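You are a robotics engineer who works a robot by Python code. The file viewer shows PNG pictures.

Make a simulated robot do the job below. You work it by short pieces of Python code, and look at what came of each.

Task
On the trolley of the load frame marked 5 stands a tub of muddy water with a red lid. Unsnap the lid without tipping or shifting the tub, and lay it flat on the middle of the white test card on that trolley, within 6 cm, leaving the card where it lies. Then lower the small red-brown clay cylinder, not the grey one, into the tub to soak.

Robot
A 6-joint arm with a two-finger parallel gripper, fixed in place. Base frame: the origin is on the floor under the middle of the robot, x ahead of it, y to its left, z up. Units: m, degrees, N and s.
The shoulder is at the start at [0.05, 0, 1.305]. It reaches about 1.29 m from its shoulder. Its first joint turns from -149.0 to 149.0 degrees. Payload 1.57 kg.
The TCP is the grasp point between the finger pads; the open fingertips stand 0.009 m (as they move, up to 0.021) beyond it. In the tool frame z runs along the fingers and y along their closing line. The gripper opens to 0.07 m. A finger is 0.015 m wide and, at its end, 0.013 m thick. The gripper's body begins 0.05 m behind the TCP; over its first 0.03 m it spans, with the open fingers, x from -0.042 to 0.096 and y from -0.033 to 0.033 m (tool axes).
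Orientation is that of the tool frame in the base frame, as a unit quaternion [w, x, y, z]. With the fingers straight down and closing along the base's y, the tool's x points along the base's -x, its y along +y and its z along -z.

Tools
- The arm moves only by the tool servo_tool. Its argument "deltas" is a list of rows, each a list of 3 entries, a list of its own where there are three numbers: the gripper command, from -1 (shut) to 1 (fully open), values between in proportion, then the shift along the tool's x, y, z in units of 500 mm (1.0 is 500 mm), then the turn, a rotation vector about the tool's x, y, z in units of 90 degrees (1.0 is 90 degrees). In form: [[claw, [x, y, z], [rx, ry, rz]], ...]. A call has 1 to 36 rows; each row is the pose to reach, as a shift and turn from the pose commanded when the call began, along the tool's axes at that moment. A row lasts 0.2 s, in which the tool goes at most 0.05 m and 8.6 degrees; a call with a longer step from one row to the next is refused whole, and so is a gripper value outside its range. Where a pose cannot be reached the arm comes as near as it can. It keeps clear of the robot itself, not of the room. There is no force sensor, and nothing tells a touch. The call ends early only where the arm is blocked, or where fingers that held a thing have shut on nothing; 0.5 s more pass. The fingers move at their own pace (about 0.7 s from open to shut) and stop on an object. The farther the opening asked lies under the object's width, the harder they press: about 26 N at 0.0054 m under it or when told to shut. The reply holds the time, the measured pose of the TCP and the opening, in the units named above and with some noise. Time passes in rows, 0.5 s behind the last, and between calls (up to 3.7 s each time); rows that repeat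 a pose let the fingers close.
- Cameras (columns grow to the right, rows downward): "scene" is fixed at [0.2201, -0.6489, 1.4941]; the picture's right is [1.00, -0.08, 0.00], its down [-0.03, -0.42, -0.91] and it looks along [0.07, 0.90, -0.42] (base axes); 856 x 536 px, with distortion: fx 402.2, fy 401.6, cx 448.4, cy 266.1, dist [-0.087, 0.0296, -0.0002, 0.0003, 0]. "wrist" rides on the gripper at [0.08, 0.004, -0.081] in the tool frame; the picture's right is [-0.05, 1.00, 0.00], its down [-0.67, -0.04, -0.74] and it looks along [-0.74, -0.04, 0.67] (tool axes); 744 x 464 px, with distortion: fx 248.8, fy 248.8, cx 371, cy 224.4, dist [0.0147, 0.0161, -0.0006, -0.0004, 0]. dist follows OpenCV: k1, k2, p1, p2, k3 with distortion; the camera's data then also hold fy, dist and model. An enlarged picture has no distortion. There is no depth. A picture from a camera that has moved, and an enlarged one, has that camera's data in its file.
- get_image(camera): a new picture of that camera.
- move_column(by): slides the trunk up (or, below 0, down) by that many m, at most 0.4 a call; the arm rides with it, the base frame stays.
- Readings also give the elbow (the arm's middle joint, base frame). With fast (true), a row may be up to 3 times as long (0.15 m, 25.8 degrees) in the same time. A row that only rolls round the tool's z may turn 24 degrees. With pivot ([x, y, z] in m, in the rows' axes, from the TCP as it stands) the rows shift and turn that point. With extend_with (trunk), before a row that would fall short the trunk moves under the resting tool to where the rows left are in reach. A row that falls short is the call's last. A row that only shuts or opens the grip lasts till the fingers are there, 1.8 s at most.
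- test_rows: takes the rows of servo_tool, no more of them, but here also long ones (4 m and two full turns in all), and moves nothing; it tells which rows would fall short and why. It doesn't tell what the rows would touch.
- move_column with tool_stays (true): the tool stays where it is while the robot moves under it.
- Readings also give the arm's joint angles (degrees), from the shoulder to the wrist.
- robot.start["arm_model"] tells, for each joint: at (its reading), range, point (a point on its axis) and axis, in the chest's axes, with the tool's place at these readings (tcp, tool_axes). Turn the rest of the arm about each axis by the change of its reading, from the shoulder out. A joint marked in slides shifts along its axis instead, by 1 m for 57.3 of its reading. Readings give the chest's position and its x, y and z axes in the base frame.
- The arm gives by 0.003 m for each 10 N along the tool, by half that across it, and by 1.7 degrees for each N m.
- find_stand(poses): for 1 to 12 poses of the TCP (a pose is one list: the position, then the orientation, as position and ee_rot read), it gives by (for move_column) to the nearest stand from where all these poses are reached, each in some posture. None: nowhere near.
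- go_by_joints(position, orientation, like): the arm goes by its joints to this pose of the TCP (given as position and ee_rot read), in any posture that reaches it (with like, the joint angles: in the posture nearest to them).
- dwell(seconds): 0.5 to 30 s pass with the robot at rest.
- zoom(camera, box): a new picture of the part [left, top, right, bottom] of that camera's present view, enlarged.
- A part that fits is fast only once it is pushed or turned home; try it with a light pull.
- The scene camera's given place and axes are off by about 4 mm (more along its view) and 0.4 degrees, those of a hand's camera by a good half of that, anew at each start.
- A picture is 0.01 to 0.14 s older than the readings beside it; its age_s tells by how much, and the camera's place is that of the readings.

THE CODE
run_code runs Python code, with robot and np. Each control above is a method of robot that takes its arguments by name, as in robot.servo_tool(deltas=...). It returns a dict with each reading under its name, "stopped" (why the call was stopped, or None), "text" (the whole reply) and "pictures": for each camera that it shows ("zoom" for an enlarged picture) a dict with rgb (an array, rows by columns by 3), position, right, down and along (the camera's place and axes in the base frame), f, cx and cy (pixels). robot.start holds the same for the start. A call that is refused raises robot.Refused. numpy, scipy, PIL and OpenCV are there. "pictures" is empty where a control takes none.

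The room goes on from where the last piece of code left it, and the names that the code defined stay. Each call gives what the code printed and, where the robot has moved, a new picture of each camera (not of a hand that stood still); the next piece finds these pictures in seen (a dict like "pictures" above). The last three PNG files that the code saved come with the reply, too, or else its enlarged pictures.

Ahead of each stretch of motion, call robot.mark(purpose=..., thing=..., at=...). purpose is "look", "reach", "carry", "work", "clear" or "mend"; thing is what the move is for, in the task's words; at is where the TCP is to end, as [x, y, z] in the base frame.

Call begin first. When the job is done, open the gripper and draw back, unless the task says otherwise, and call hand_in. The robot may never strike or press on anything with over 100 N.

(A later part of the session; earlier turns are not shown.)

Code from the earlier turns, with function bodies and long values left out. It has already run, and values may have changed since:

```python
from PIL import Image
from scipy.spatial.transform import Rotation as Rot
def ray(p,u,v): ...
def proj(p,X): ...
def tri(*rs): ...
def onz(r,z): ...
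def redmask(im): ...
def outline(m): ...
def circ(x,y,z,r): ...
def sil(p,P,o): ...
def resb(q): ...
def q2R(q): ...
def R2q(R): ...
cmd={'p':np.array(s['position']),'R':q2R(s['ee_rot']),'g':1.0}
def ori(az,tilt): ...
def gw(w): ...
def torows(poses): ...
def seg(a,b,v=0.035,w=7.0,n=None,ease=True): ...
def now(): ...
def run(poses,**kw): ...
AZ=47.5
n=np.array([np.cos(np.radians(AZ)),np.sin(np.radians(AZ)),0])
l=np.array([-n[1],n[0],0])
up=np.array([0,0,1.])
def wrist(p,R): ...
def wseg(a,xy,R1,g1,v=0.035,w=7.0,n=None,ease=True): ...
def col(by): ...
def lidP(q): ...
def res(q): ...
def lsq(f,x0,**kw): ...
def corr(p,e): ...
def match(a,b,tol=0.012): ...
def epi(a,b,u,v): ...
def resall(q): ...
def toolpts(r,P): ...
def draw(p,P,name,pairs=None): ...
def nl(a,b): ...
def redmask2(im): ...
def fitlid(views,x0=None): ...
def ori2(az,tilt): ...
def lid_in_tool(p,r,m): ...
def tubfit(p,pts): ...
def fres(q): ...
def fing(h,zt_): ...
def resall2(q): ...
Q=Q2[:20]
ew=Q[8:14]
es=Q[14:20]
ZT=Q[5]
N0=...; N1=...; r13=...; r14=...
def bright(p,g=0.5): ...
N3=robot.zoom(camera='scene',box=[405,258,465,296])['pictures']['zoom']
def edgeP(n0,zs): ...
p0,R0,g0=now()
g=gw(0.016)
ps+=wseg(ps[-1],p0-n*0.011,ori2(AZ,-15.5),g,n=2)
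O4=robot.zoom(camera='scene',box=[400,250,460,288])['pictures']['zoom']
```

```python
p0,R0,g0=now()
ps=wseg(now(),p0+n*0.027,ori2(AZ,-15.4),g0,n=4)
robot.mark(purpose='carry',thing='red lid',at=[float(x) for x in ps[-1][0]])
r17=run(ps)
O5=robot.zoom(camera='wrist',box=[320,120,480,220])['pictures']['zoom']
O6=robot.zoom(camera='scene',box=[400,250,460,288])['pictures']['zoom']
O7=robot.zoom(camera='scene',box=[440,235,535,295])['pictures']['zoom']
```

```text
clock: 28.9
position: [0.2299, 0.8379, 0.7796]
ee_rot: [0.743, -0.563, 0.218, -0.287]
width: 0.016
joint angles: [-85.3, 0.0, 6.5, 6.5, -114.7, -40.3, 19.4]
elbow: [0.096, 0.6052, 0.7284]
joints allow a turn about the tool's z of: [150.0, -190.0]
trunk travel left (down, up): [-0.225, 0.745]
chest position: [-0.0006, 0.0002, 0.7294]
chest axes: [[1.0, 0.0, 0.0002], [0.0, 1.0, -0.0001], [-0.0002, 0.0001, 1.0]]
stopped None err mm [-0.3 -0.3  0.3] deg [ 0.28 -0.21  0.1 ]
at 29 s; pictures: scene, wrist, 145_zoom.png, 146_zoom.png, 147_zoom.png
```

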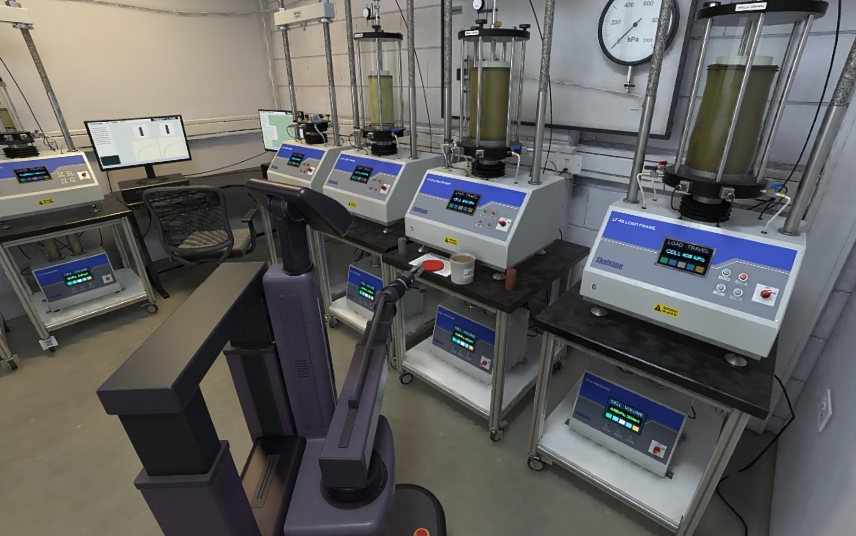

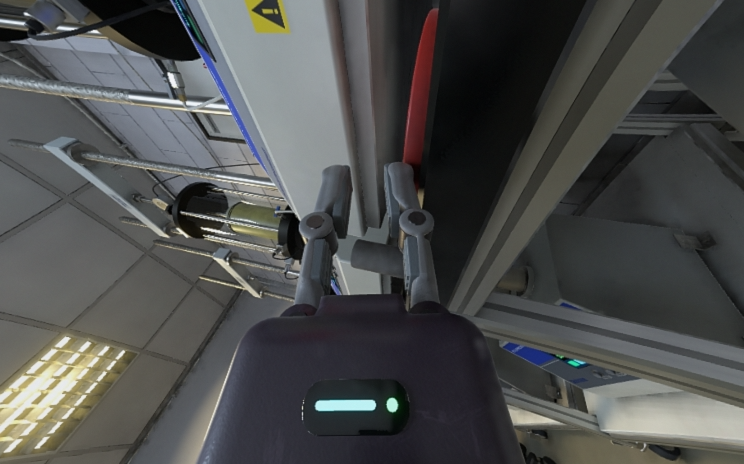

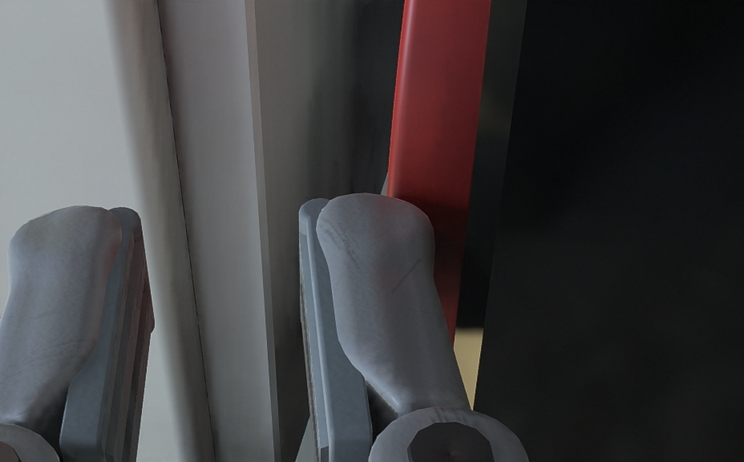

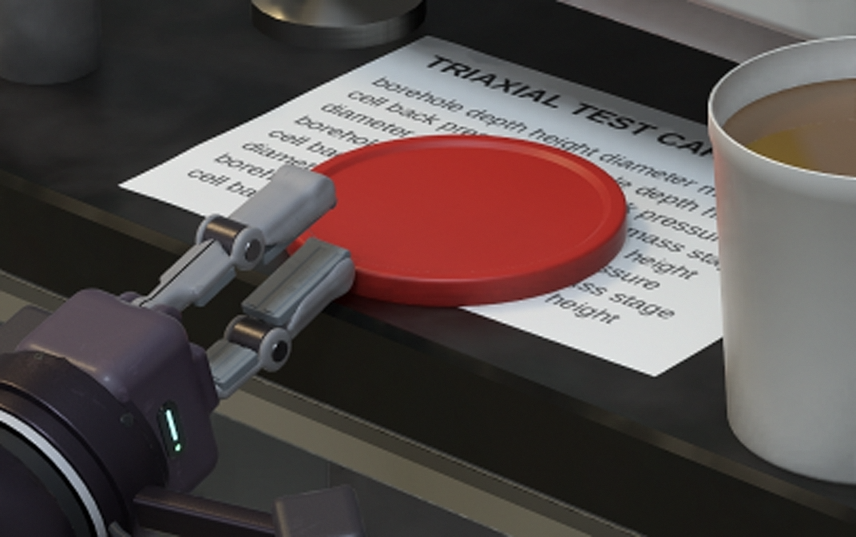

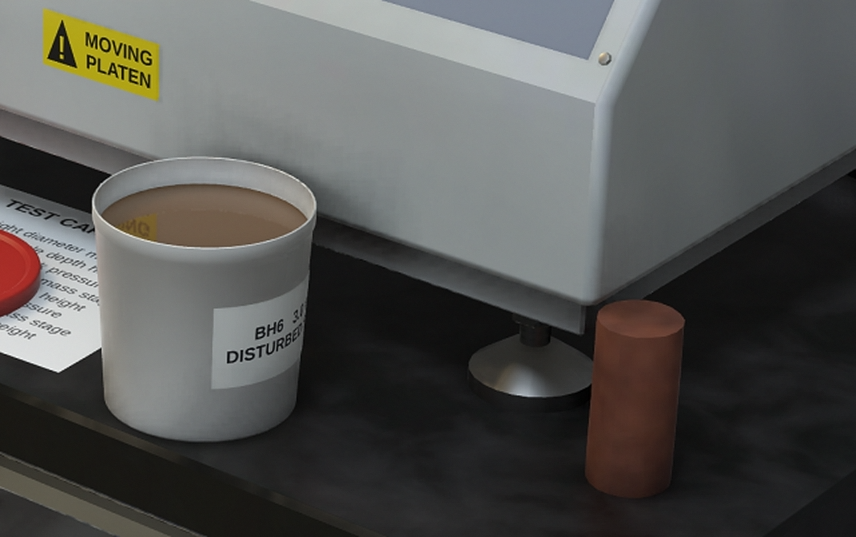

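```python
zc=0.7602
old=np.array([onz(ray(corr(O4,es),*u),zc) for u in [(75,208),(393,57),(609,404)]])
new=np.array([onz(ray(corr(O6,es),*u),zc) for u in [(118,185),(429,35),(654,376)]])
print('shift n',(new-old)@n,'l',(new-old)@l)
def lidflat(p,m):
    p=corr(p,es);o=outline(redmask2(p['rgb']));o=o[m(o)][::3]
    r=lsq(lambda q:sil(p,lidP([*nl(q[0],q[1])[:2],zc+0.0088,Q[3],Q[4]]),o),[0.84,0.396],x_scale=0.001,loss='soft_l1');return r.x,np.std(r.fun)
print(lidflat(O4,lambda o:o[:,0]>310),lidflat(O6,lambda o:o[:,0]>365))
```

```text
shift n [0.02050799 0.02111188 0.02197342] l [0.00132839 0.00265609 0.00103849]
(array([0.83051241, 0.39862151]), np.float64(1.2336500467445375)) (array([0.85336461, 0.40000072]), np.float64(1.2097598749469398))
at 29 s; pictures: none, as the robot has not moved
```

```python
robot.mark(purpose='mend',thing='white test card',at=[*map(float,nl(0.819,0.399)[:2]),0.794])
r18=col(0.128)
p0,R0,g0=now()
ps=wseg(now(),nl(0.819,0.399),ori2(AZ,15),g0,n=5)
ps+=wseg(ps[-1],nl(0.819,0.399),ori2(AZ,18.3),g0,n=1)
ps+=wseg(ps[-1],nl(0.819,0.399),ori2(AZ,19.9),g0,n=2)
t=robot.test_rows(deltas=torows(ps))['text'];print(t,len(ps))
if 'every row' in t:
    r19=run(ps)
P1_=robot.zoom(camera='wrist',box=[320,100,500,220])['pictures']['zoom']
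P2_=robot.zoom(camera='scene',box=[400,250,460,288])['pictures']['zoom']
```

```text
clock: 30.6
position: [0.2284, 0.838, 0.9086]
ee_rot: [0.743, -0.563, 0.219, -0.288]
width: 0.016
joint angles: [-85.3, 0.0, 6.5, 6.5, -114.6, -40.4, 19.4]
elbow: [0.0997, 0.6065, 0.8578]
trunk travel left (down, up): [-0.353, 0.617]
chest position: [-0.0003, -0.0005, 0.8586]
chest axes: [[1.0, 0.0, 0.0002], [0.0, 1.0, 0.0001], [-0.0002, -0.0001, 1.0]]
stopped None err mm [-1.8 -0.2  1.3]
every row is in reach 8
clock: 32.7
position: [0.2574, 0.8738, 0.7945]
ee_rot: [-0.536, 0.762, -0.297, 0.208]
width: 0.016
joint angles: [-83.2, 0.0, 7.7, 7.7, -58.2, -40.1, -25.3]
elbow: [0.1286, 0.6464, 0.8587]
joints allow a turn about the tool's z of: [190.0, -140.0]
trunk travel left (down, up): [-0.353, 0.617]
chest position: [-0.0003, -0.0004, 0.8582]
chest axes: [[1.0, 0.0, 0.0002], [0.0, 1.0, -0.0001], [-0.0002, 0.0001, 1.0]]
stopped None err mm [-1.7  0.4 -0. ] deg [0.11 0.   0.09]
at 33 s; pictures: scene, wrist, 152_zoom.png, 153_zoom.png
```

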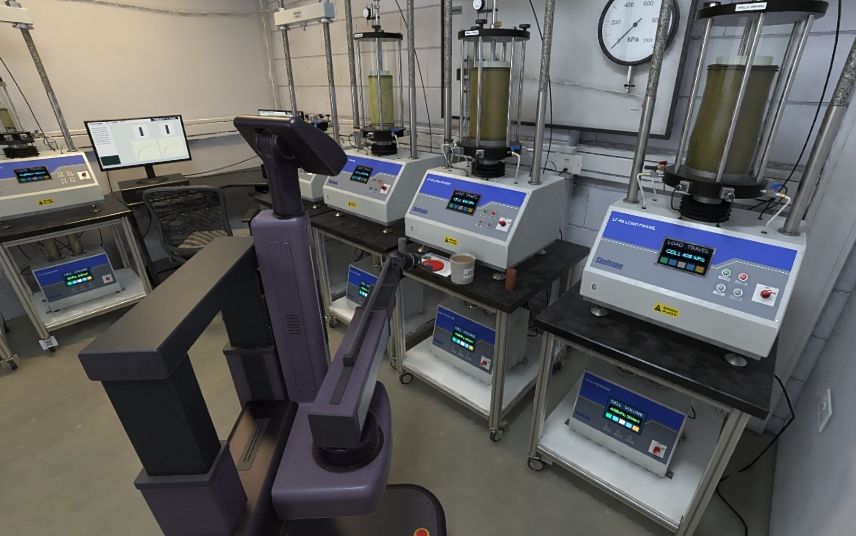

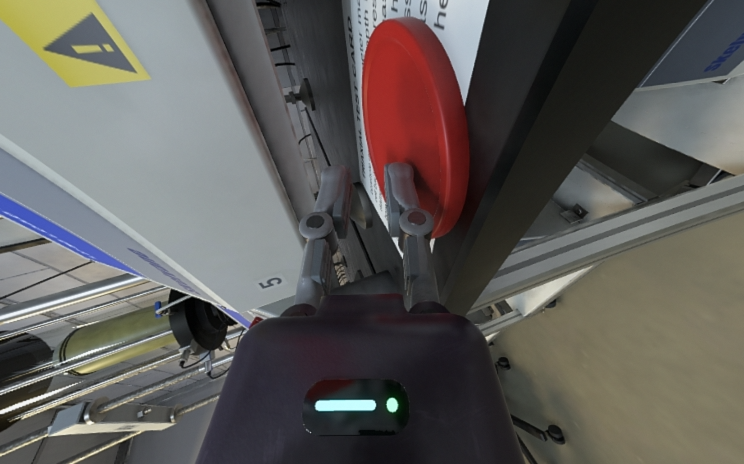

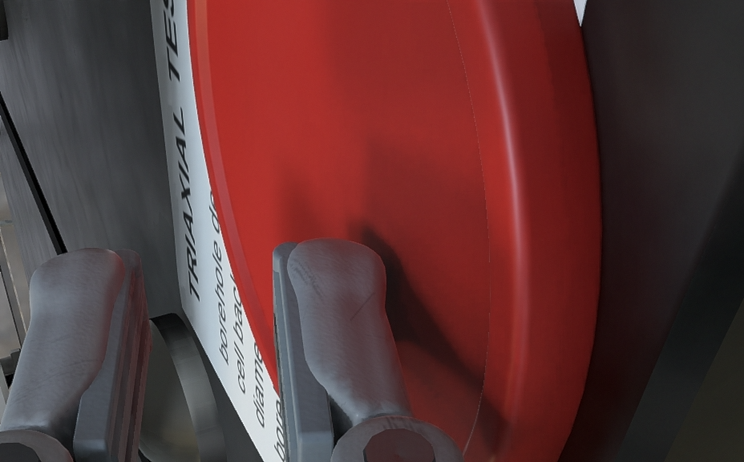

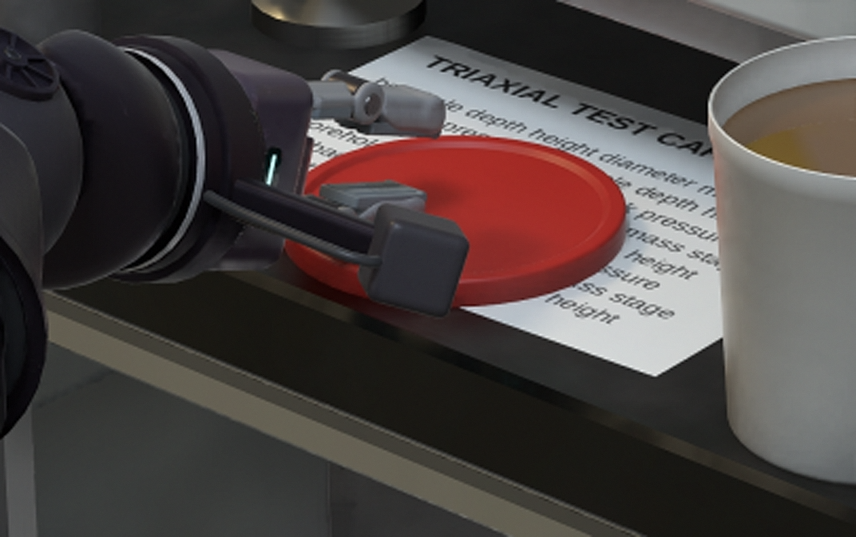

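```python
p0,R0,g0=now()
ps=wseg(now(),p0,ori2(AZ,20.6),g0,n=1)
ps+=wseg(ps[-1],p0-n*0.021-l*0.0015,ori2(AZ,20.6),g0,n=4)
robot.mark(purpose='mend',thing='white test card',at=[float(x) for x in ps[-1][0]])
r20=run(ps)
P3_=robot.zoom(camera='wrist',box=[320,100,500,220])['pictures']['zoom']
P4_=robot.zoom(camera='scene',box=[400,250,460,288])['pictures']['zoom']
```

```text
clock: 34.1
position: [0.2449, 0.8562, 0.7934]
ee_rot: [-0.532, 0.765, -0.298, 0.205]
width: 0.016
joint angles: [-83.9, 0.0, 7.2, 7.2, -57.8, -41.0, -25.2]
elbow: [0.117, 0.629, 0.8573]
joints allow a turn about the tool's z of: [190.0, -140.0]
trunk travel left (down, up): [-0.353, 0.617]
chest position: [-0.0003, -0.0006, 0.8582]
chest axes: [[1.0, 0.0, 0.0003], [0.0, 1.0, 0.0002], [-0.0003, -0.0002, 1.0]]
stopped None err mm [-1.2 -0.7  1. ] deg [ 0.16 -0.13  0.16]
at 34 s; pictures: scene, wrist, 156_zoom.png, 157_zoom.png
```

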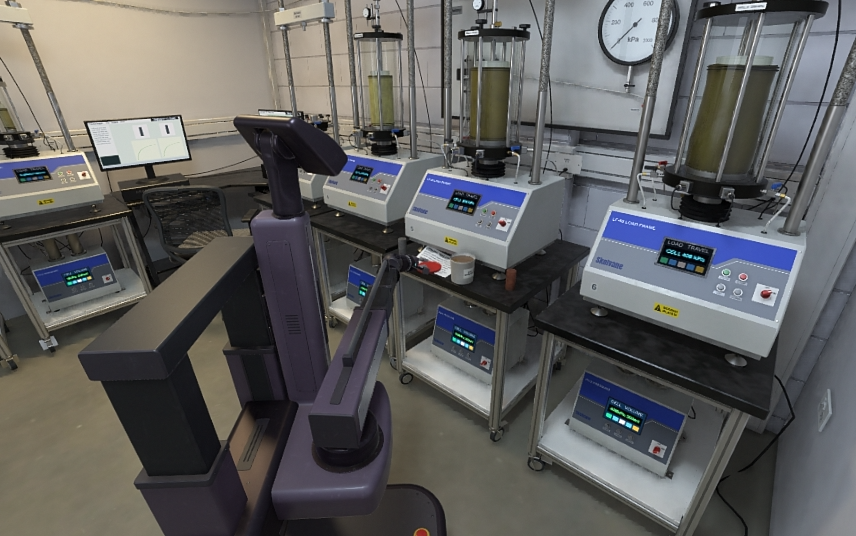

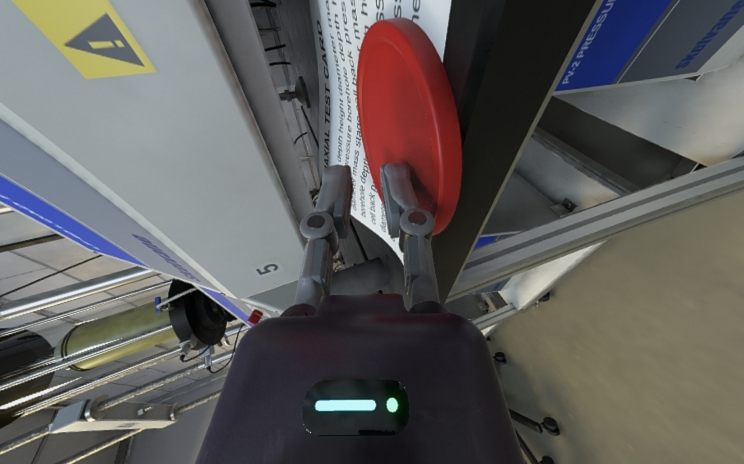

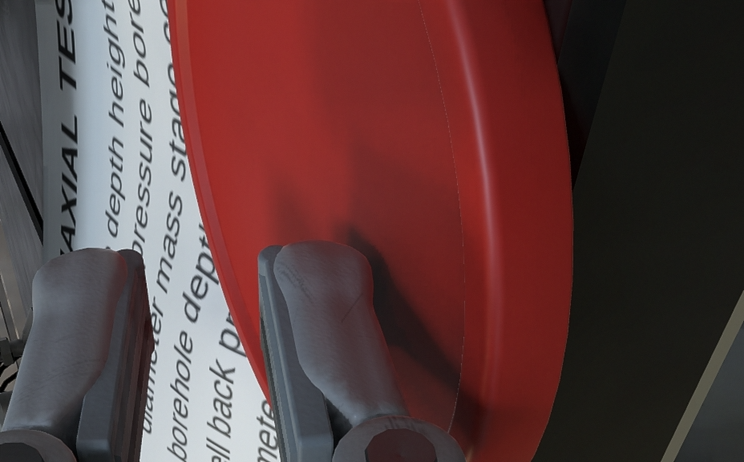

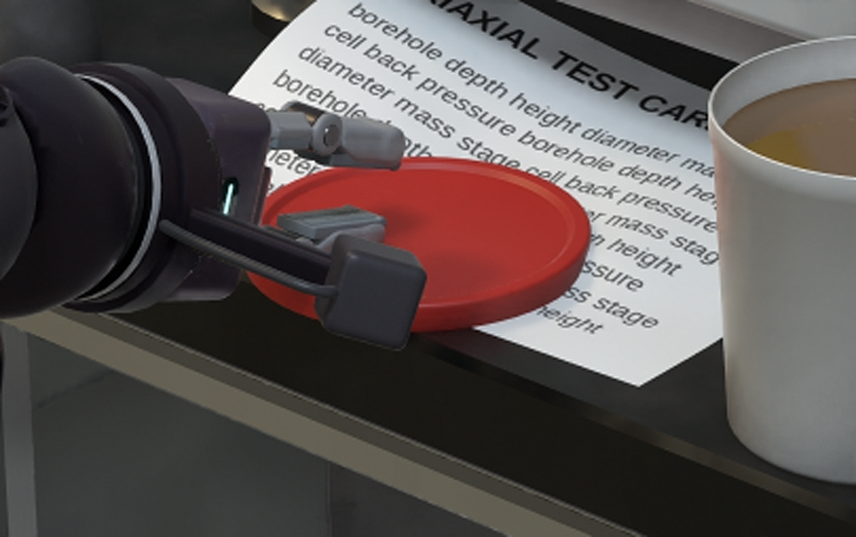

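```python
P5_=robot.zoom(camera='scene',box=[390,235,480,292])['pictures']['zoom']
p0,R0,g0=now()
ps=wseg(now(),p0,ori2(AZ,19.4),g0,n=1)
ps+=wseg(ps[-1],p0,ori2(AZ,15),g0,n=2)
robot.mark(purpose='clear',thing='red lid',at=[float(x) for x in ps[-1][0]])
r21=run(ps)
P6_=robot.zoom(camera='scene',box=[400,250,460,288])['pictures']['zoom']
```

```text
clock: 38.8
position: [0.2433, 0.8563, 0.809]
ee_rot: [-0.568, 0.739, -0.288, 0.219]
width: 0.016
joint angles: [-84.2, 0.0, 7.1, 7.1, -65.7, -39.2, -19.0]
elbow: [0.1132, 0.6223, 0.8589]
joints allow a turn about the tool's z of: [190.0, -150.0]
trunk travel left (down, up): [-0.353, 0.617]
chest position: [-0.0003, -0.0004, 0.8581]
chest axes: [[1.0, 0.0, 0.0002], [0.0, 1.0, -0.0001], [-0.0002, 0.0001, 1.0]]
stopped None err mm [-2.8 -0.6 -0.7] deg [ 0.01 -0.12  0.17]
at 39 s; pictures: scene, wrist, 159_zoom.png, 161_zoom.png
```

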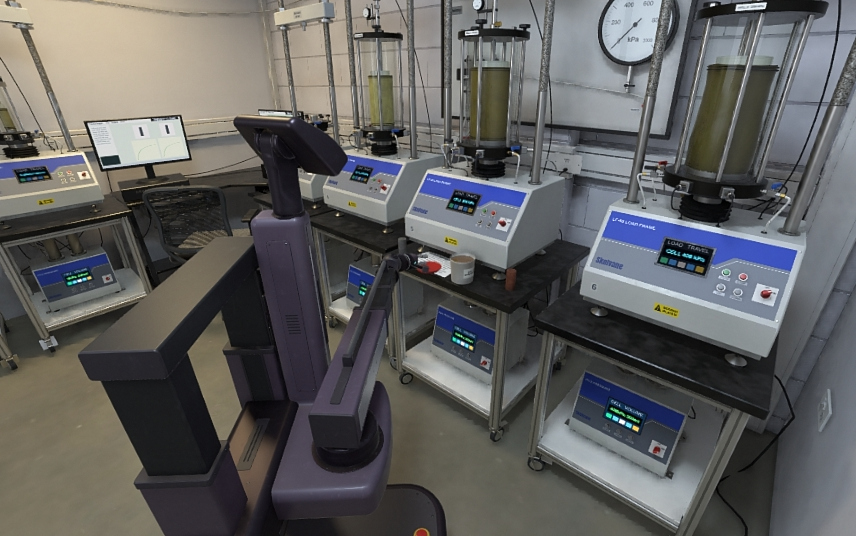

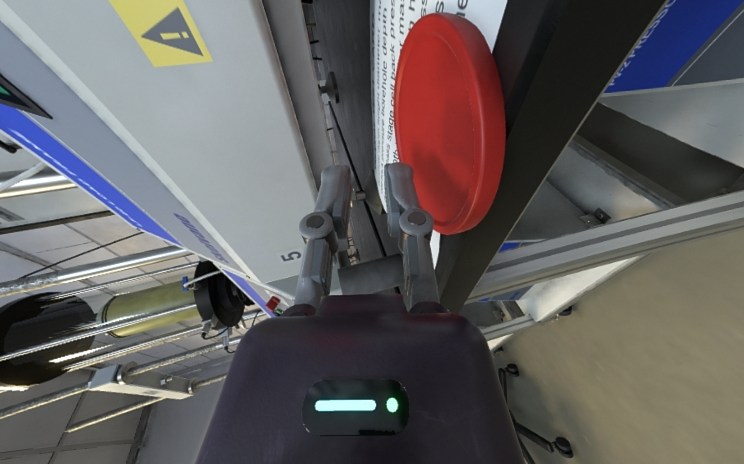

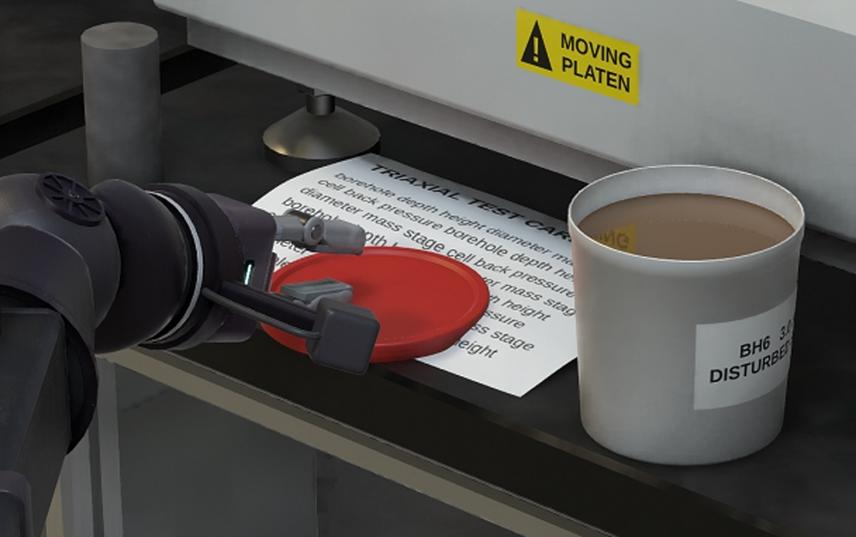

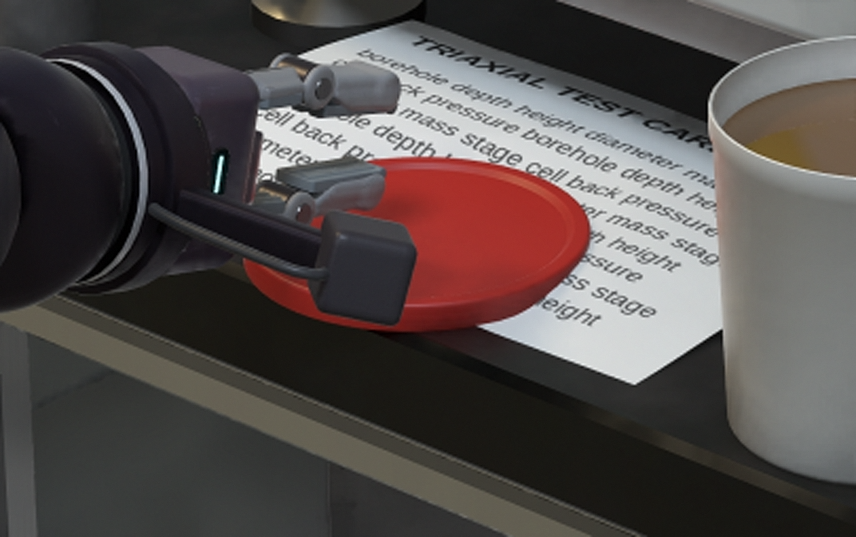

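```python
a=robot.zoom(camera='scene',box=[400,250,460,288]);print(a['text']);P7_=a['pictures']['zoom']
P8_=robot.zoom(camera='wrist',box=[340,0,540,125])['pictures']['zoom']
P9_=robot.zoom(camera='wrist',box=[330,130,560,290])['pictures']['zoom']
```

```text
14.08 times; it has an f, cx and cy of its own
at 39 s; pictures: 163_zoom.png, 164_zoom.png, 165_zoom.png
```

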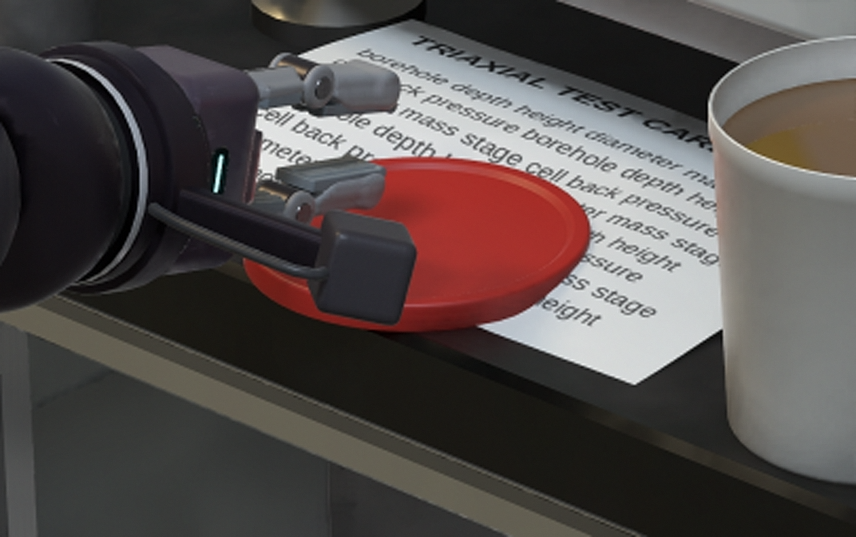

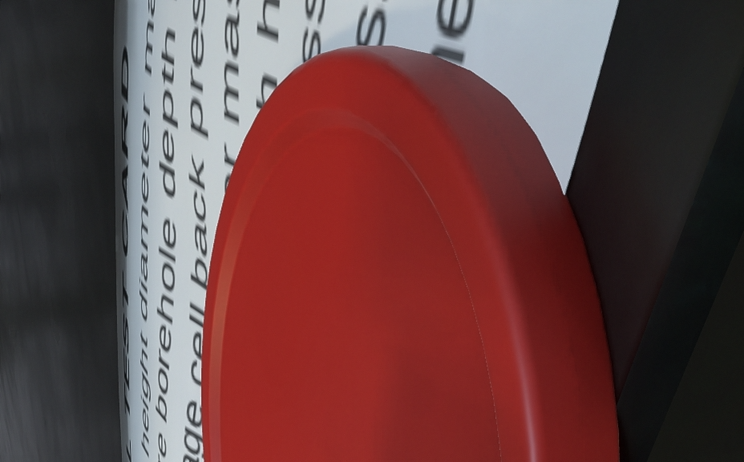

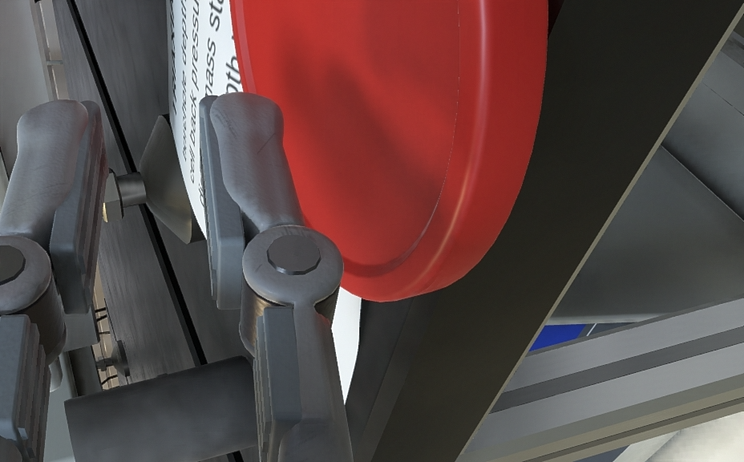

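```python
print(lidflat(P7_,lambda o:((o[:,0]>390)&(o[:,1]<235)&~((o[:,0]<425)&(o[:,1]>170)))|((o[:,1]>326))|((o[:,0]<300)&(o[:,1]>285))))
c=onz(ray(corr(P7_,es),634,384),zc);print('near right',(c-old[2])@n,(c-old[2])@l)
c=onz(ray(corr(P7_,es),411,19),zc);print('far left (if flat)',(c-old[1])@n,(c-old[1])@l)
for p,u in [(P8_,(619,0)),(P8_,(566,194)),(P9_,(361,300)),(P9_,(357,355)),(P9_,(346,402))]:
    c=onz(ray(corr(p,ew),*u),zc);print('card edge',c@n,c@l)
for p,u in [(P8_,(744,75)),(P8_,(617,412))]:
    c=onz(ray(corr(p,ew),*u),zc);print('chamfer top',c@n,c@l)
for u in [(548,30),(543,100),(530,170),(495,242)]:
    c=onz(ray(corr(P9_,ew),*u),zc);print('lid bottom',c@n,c@l)
```

```text
(array([0.83334366, 0.39762939]), np.float64(0.5302639957798596))
near right 0.014363636822429143 0.002337370449854508
far left (if flat) 0.027548428947109592 0.015933844374773208
card edge 0.8047280938836011 0.33927668001475836
card edge 0.805164003340196 0.3529250440720417
card edge 0.8101666936361949 0.4559657619803092
card edge 0.8066355742732451 0.47305892250276754
card edge 0.80634505952864 0.49421855953699206
chamfer top 0.7885509495654148 0.34183790123447017
chamfer top 0.7897422217787795 0.36679265468387
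lid bottom 0.7849901422596997 0.37452807789325404
lid bottom 0.7815509082198685 0.3826109846777899
lid bottom 0.7790822753753218 0.39240176383283104
lid bottom 0.7799701304955838 0.4074356935347813
at 39 s; pictures: none, as the robot has not moved
```

```python
ps=wseg(now(),nl(0.752,0.3955),ori2(AZ,-2),gw(0.02))
dz=0.7642-0.207*np.sin(np.radians(2))-0.8581
robot.mark(purpose='mend',thing='red lid',at=[float(x) for x in ps[-1][0]+up*dz])
r22=run(ps)
R1_=robot.zoom(camera='wrist',box=[430,0,744,260])['pictures']['zoom']
r23=col(dz)
R2_=robot.zoom(camera='scene',box=[400,250,460,288])['pictures']['zoom']
R3_=robot.zoom(camera='wrist',box=[305,140,429,218])['pictures']['zoom']
```

```text
clock: 40.0
position: [0.2154, 0.8222, 0.8633]
ee_rot: [0.67, -0.648, 0.252, -0.26]
width: 0.0204
joint angles: [-86.7, 0.0, 5.9, 5.9, -93.2, -39.2, 2.4]
elbow: [0.0816, 0.581, 0.8559]
joints allow a turn about the tool's z of: [170.0, -170.0]
trunk travel left (down, up): [-0.353, 0.617]
chest position: [-0.0002, -0.0004, 0.8581]
chest axes: [[1.0, 0.0, 0.0001], [0.0, 1.0, -0.0001], [-0.0001, 0.0001, 1.0]]
stopped None err mm [-1.1  0.6 -1.1] deg [-0.1  -0.04  0.04]
clock: 41.7
position: [0.215, 0.8218, 0.7634]
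ee_rot: [0.671, -0.647, 0.252, -0.26]
width: 0.0204
joint angles: [-86.7, 0.0, 5.9, 5.9, -93.3, -39.2, 2.5]
elbow: [0.0828, 0.586, 0.7563]
trunk travel left (down, up): [-0.252, 0.718]
chest position: [-0.0011, 0.0001, 0.7567]
chest axes: [[1.0, 0.0, 0.0002], [0.0, 1.0, -0.0001], [-0.0002, 0.0001, 1.0]]
stopped None err mm [-1.5  0.2  0.1]
at 42 s; pictures: scene, wrist, 167_zoom.png, 169_zoom.png, 170_zoom.png
```

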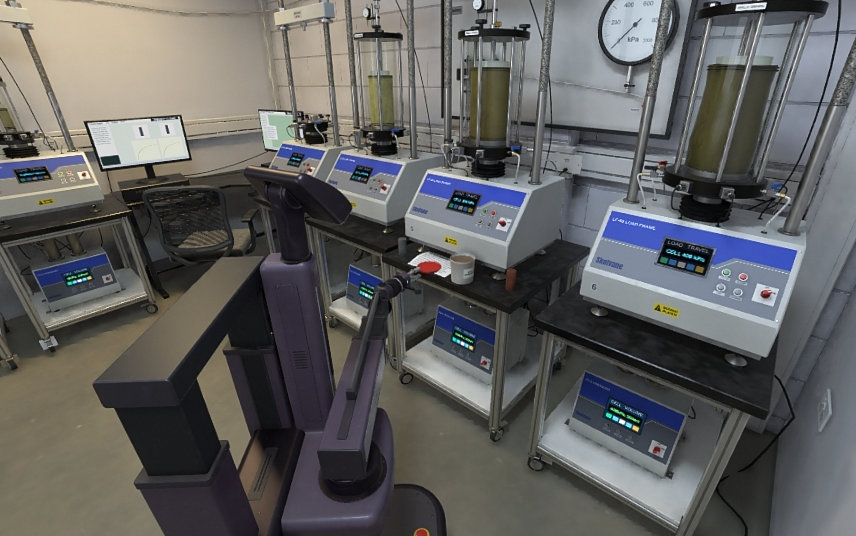

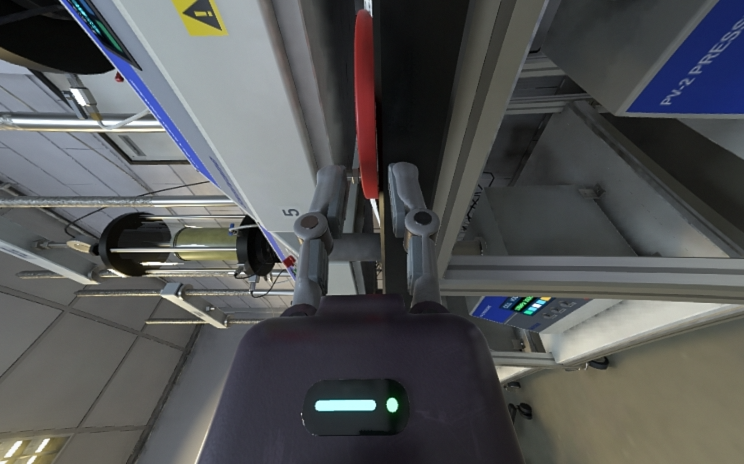

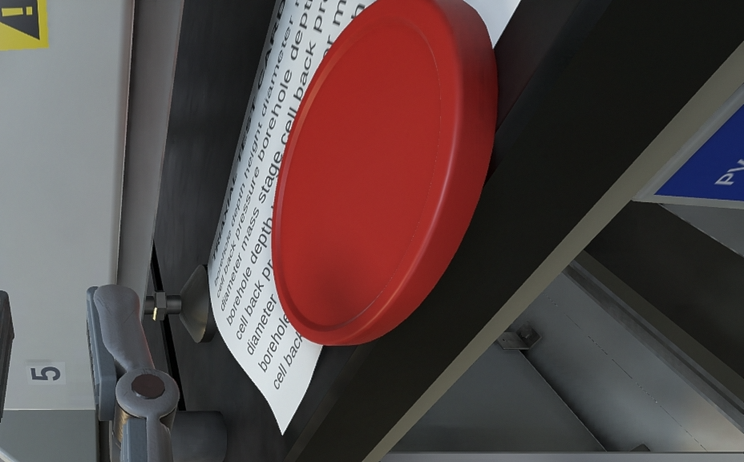

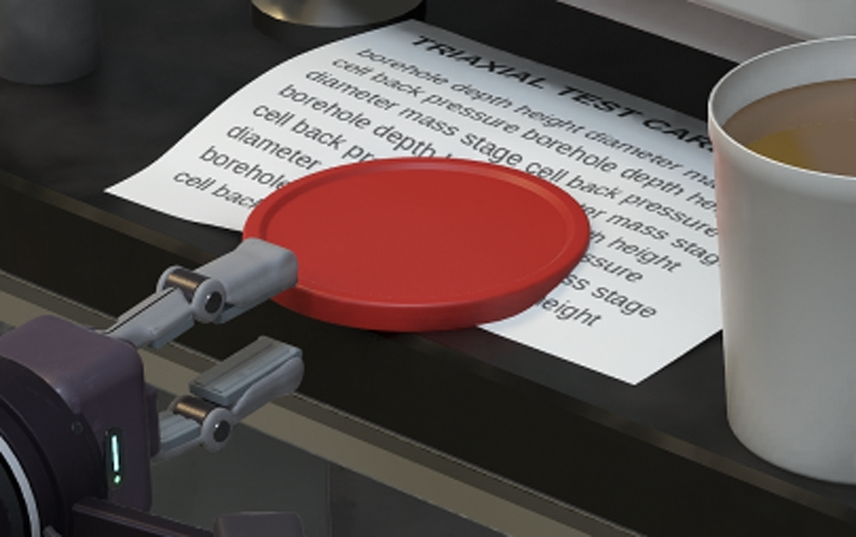

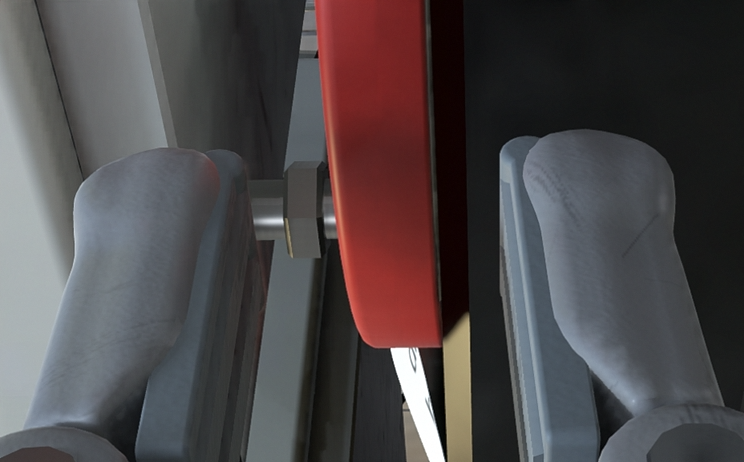

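```python
ps=wseg(now(),nl(0.762,0.3955),ori2(AZ,-2),gw(0.016),n=2)
gq=gw(0.005)
ps.append((ps[-1][0],ps[-1][1],gq))
robot.mark(purpose='mend',thing='red lid',at=[float(x) for x in ps[-1][0]])
r24=run(ps)
if r24['width']>0.008:
    ps=wseg(now(),nl(0.748,0.3935),ori2(AZ,-2.1),gq,n=3)
    robot.mark(purpose='mend',thing='white test card',at=[float(x) for x in ps[-1][0]])
    r25=run(ps)
S2_=robot.zoom(camera='scene',box=[400,250,460,288])['pictures']['zoom']
S3_=robot.zoom(camera='wrist',box=[305,140,429,218])['pictures']['zoom']
```

```text
clock: 43.0
position: [0.2207, 0.8292, 0.7635]
ee_rot: [0.67, -0.647, 0.252, -0.261]
width: 0.0093
joint angles: [-86.2, 0.0, 6.1, 6.1, -93.3, -38.7, 2.6]
elbow: [0.0882, 0.5917, 0.7563]
joints allow a turn about the tool's z of: [170.0, -170.0]
trunk travel left (down, up): [-0.252, 0.718]
chest position: [-0.0011, 0.0, 0.7567]
chest axes: [[1.0, 0.0, 0.0002], [0.0, 1.0, 0.0], [-0.0002, 0.0, 1.0]]
stopped None err mm [-2.5  0.2  0.2] deg [ 0.    0.06 -0.01]
clock: 44.0
position: [0.2118, 0.8173, 0.7631]
ee_rot: [0.67, -0.648, 0.251, -0.261]
width: 0.0093
joint angles: [-86.9, 0.0, 5.8, 5.8, -93.3, -39.4, 2.5]
elbow: [0.0827, 0.5786, 0.7565]
joints allow a turn about the tool's z of: [170.0, -170.0]
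trunk travel left (down, up): [-0.252, 0.718]
chest position: [-0.0011, 0.0001, 0.7567]
chest axes: [[1.0, 0.0, 0.0002], [0.0, 1.0, -0.0001], [-0.0002, 0.0001, 1.0]]
stopped None err mm [-3.4 -0.  -0.5] deg [-0.14 -0.04 -0.11]
at 44 s; pictures: scene, wrist, 174_zoom.png, 175_zoom.png
```

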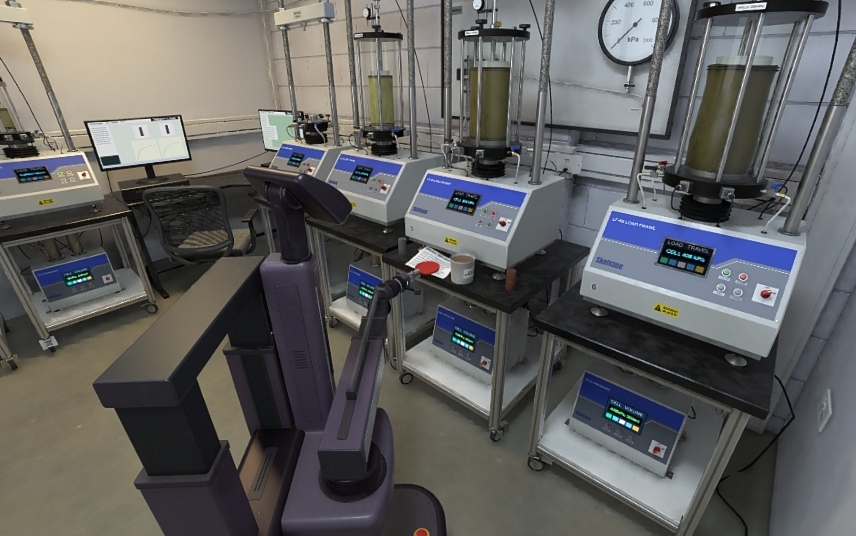

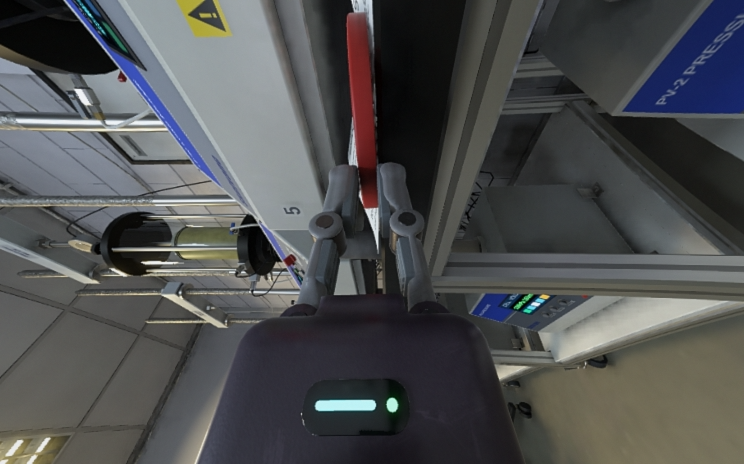

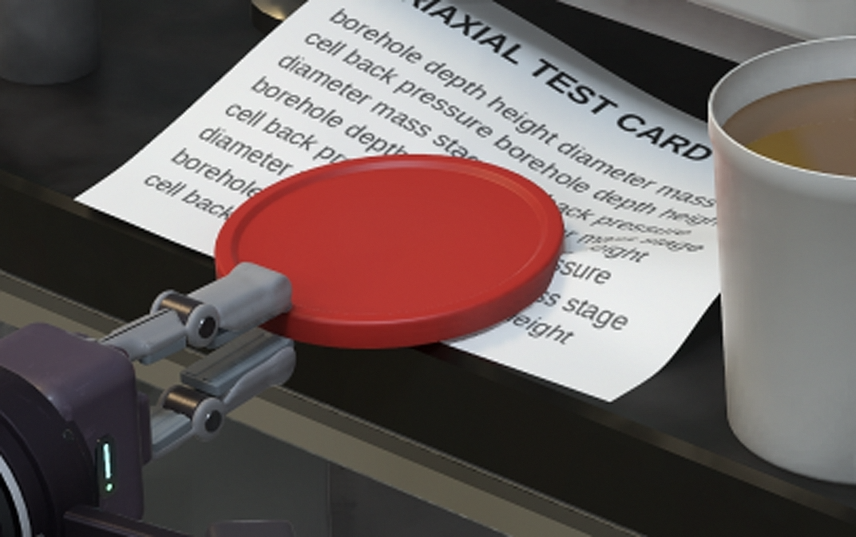

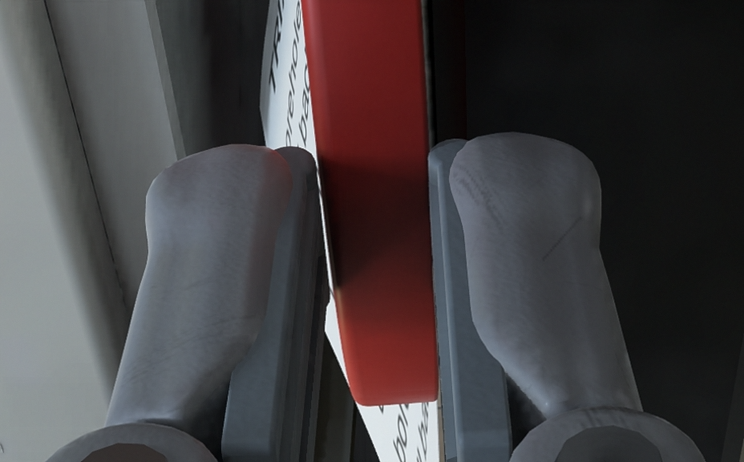

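```python
S4_=robot.zoom(camera='scene',box=[395,240,470,288])['pictures']['zoom']
S5_=robot.zoom(camera='wrist',box=[200,0,560,270])['pictures']['zoom']
S6_=robot.zoom(camera='scene',box=[412,256,448,279])['pictures']['zoom']
```

```text
at 44 s; pictures: 177_zoom.png, 178_zoom.png, 179_zoom.png
```

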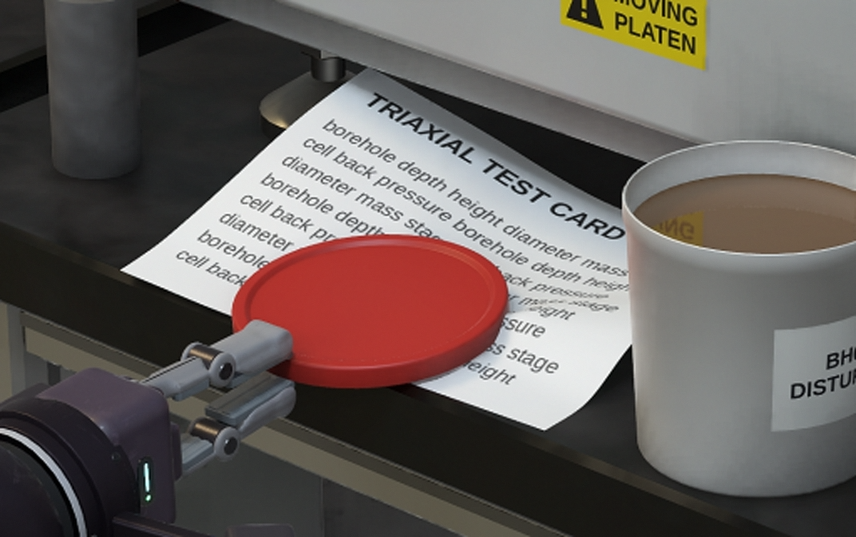

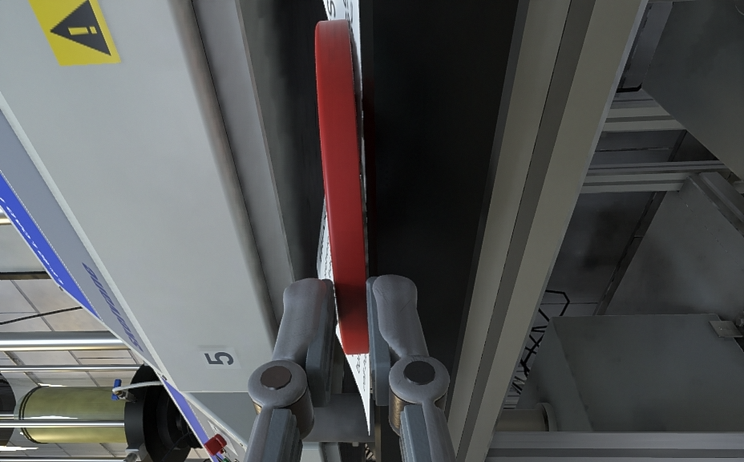

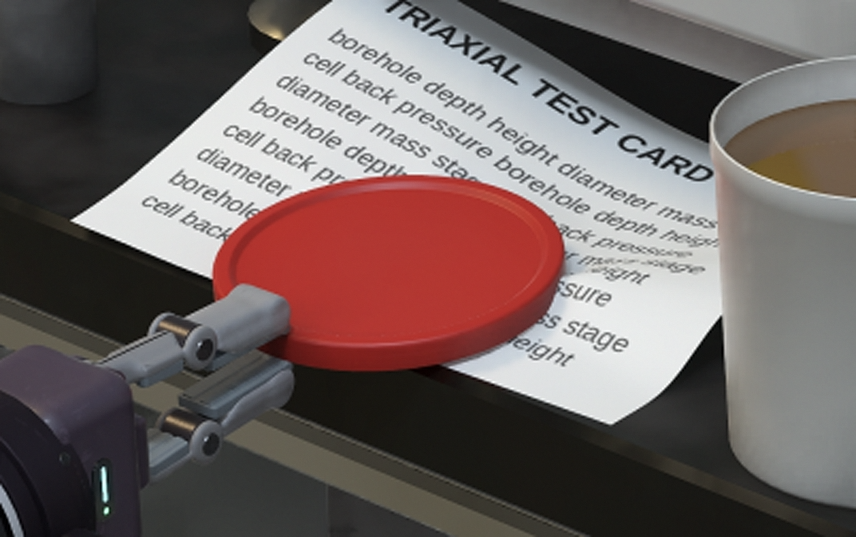

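```python
ps=wseg(now(),cmd['p'],ori2(AZ,-5.6),gq,n=2)
robot.mark(purpose='mend',thing='red lid',at=[float(x) for x in ps[-1][0]])
r26=run(ps)
def look2():
    return robot.zoom(camera='scene',box=[395,240,470,288])['pictures']['zoom'],robot.zoom(camera='wrist',box=[200,0,560,270])['pictures']['zoom']
T1=look2()
```

```text
clock: 44.9
position: [0.2131, 0.8176, 0.7741]
ee_rot: [0.691, -0.625, 0.244, -0.268]
width: 0.0097
joint angles: [-86.8, 0.0, 5.8, 5.8, -98.9, -39.6, 7.1]
elbow: [0.085, 0.5821, 0.7579]
joints allow a turn about the tool's z of: [160.0, -180.0]
trunk travel left (down, up): [-0.252, 0.718]
chest position: [-0.0011, 0.0001, 0.7567]
chest axes: [[1.0, 0.0, 0.0002], [0.0, 1.0, -0.0001], [-0.0002, 0.0001, 1.0]]
stopped None err mm [-2.1  0.3 -0.8] deg [0.09 0.02 0.12]
at 45 s; pictures: scene, wrist, 181_zoom.png, 182_zoom.png
```

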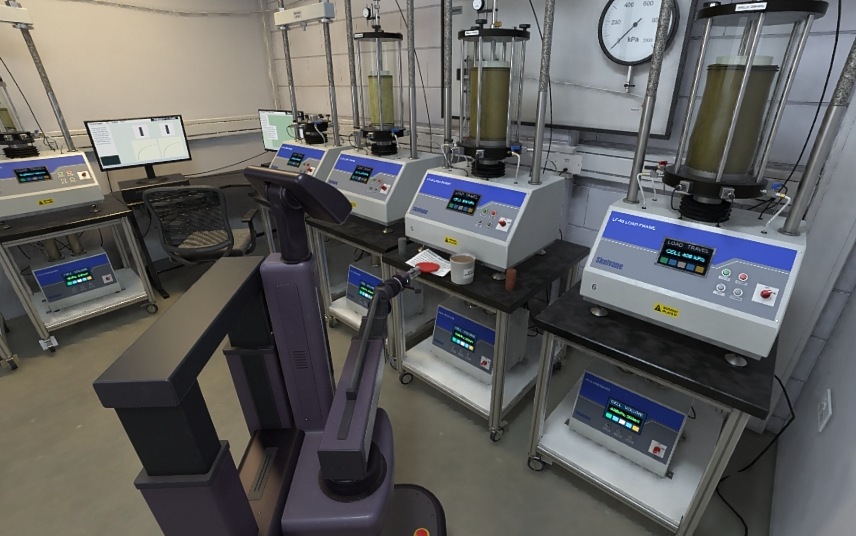

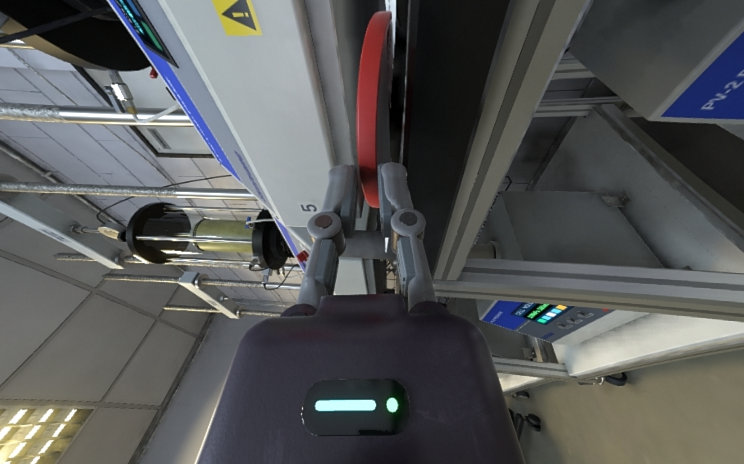

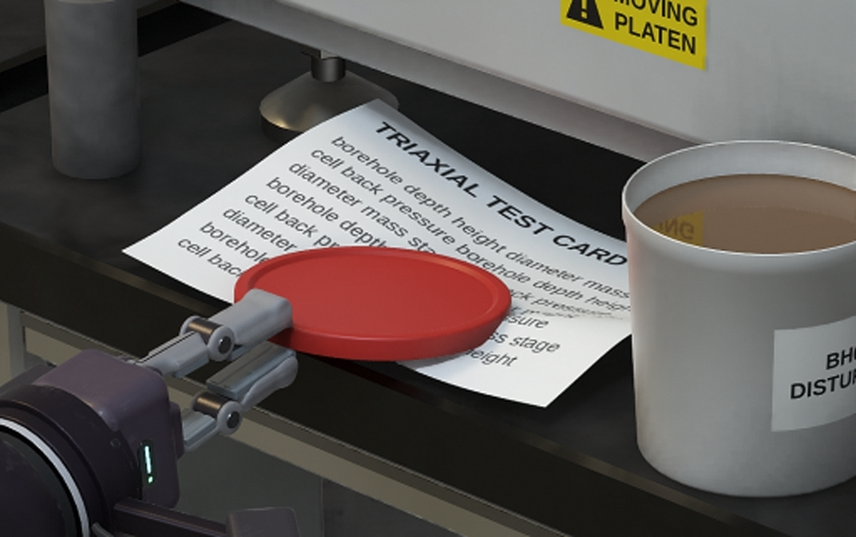

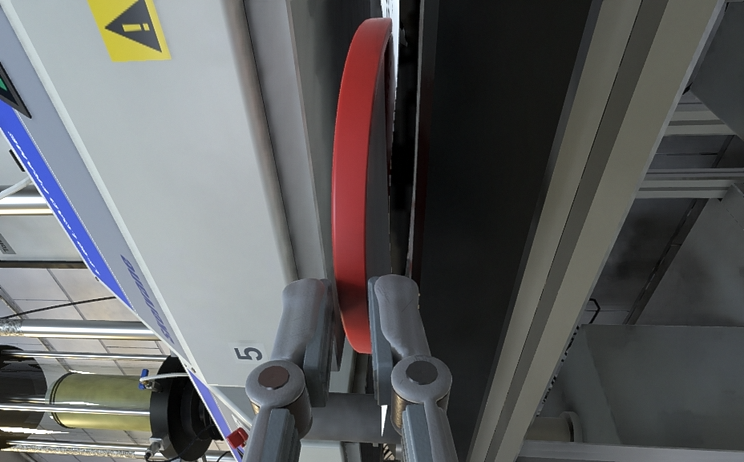

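```python
U1=robot.zoom(camera='wrist',box=[330,0,500,106])['pictures']['zoom']
U2=robot.zoom(camera='wrist',box=[330,80,500,186])['pictures']['zoom']
U3=robot.zoom(camera='scene',box=[400,250,460,288])['pictures']['zoom']
Image.fromarray(bright(U1)['rgb']).save('a.png');Image.fromarray(bright(U2)['rgb']).save('b.png');Image.fromarray(U3['rgb']).save('c.png')
def lidpose(p,m):
    p=corr(p,es);o=outline(redmask2(p['rgb']));o=o[m(o)][::3]
    P0=lidP([0,0,0,Q[3],Q[4]])
    r=lsq(lambda q:np.r_[sil(p,Rot.from_rotvec(l*q[3]*10+n*q[4]*10).apply(P0)+nl(q[0],q[1])+up*q[2],o),(q[1]-0.3958)*3000],[0.82,0.396,0.775,0,0],x_scale=0.001,loss='soft_l1');return np.round(r.x[:3],4),np.round(np.degrees(r.x[3:]*10),1),np.std(r.fun)
print(lidpose(S2_,lambda o:(o[:,0]>310)|(o[:,1]<230)),lidpose(U3,lambda o:(o[:,0]>310)|(o[:,1]<210)))
```

```text
(array([0.8181, 0.3959, 0.7727]), array([-5.3, -0.5]), np.float64(1.192830580341295)) (array([0.8198, 0.3958, 0.7754]), array([ 5.8, -1.6]), np.float64(1.7805845451663078))
at 45 s; pictures: a.png, b.png, c.png
```

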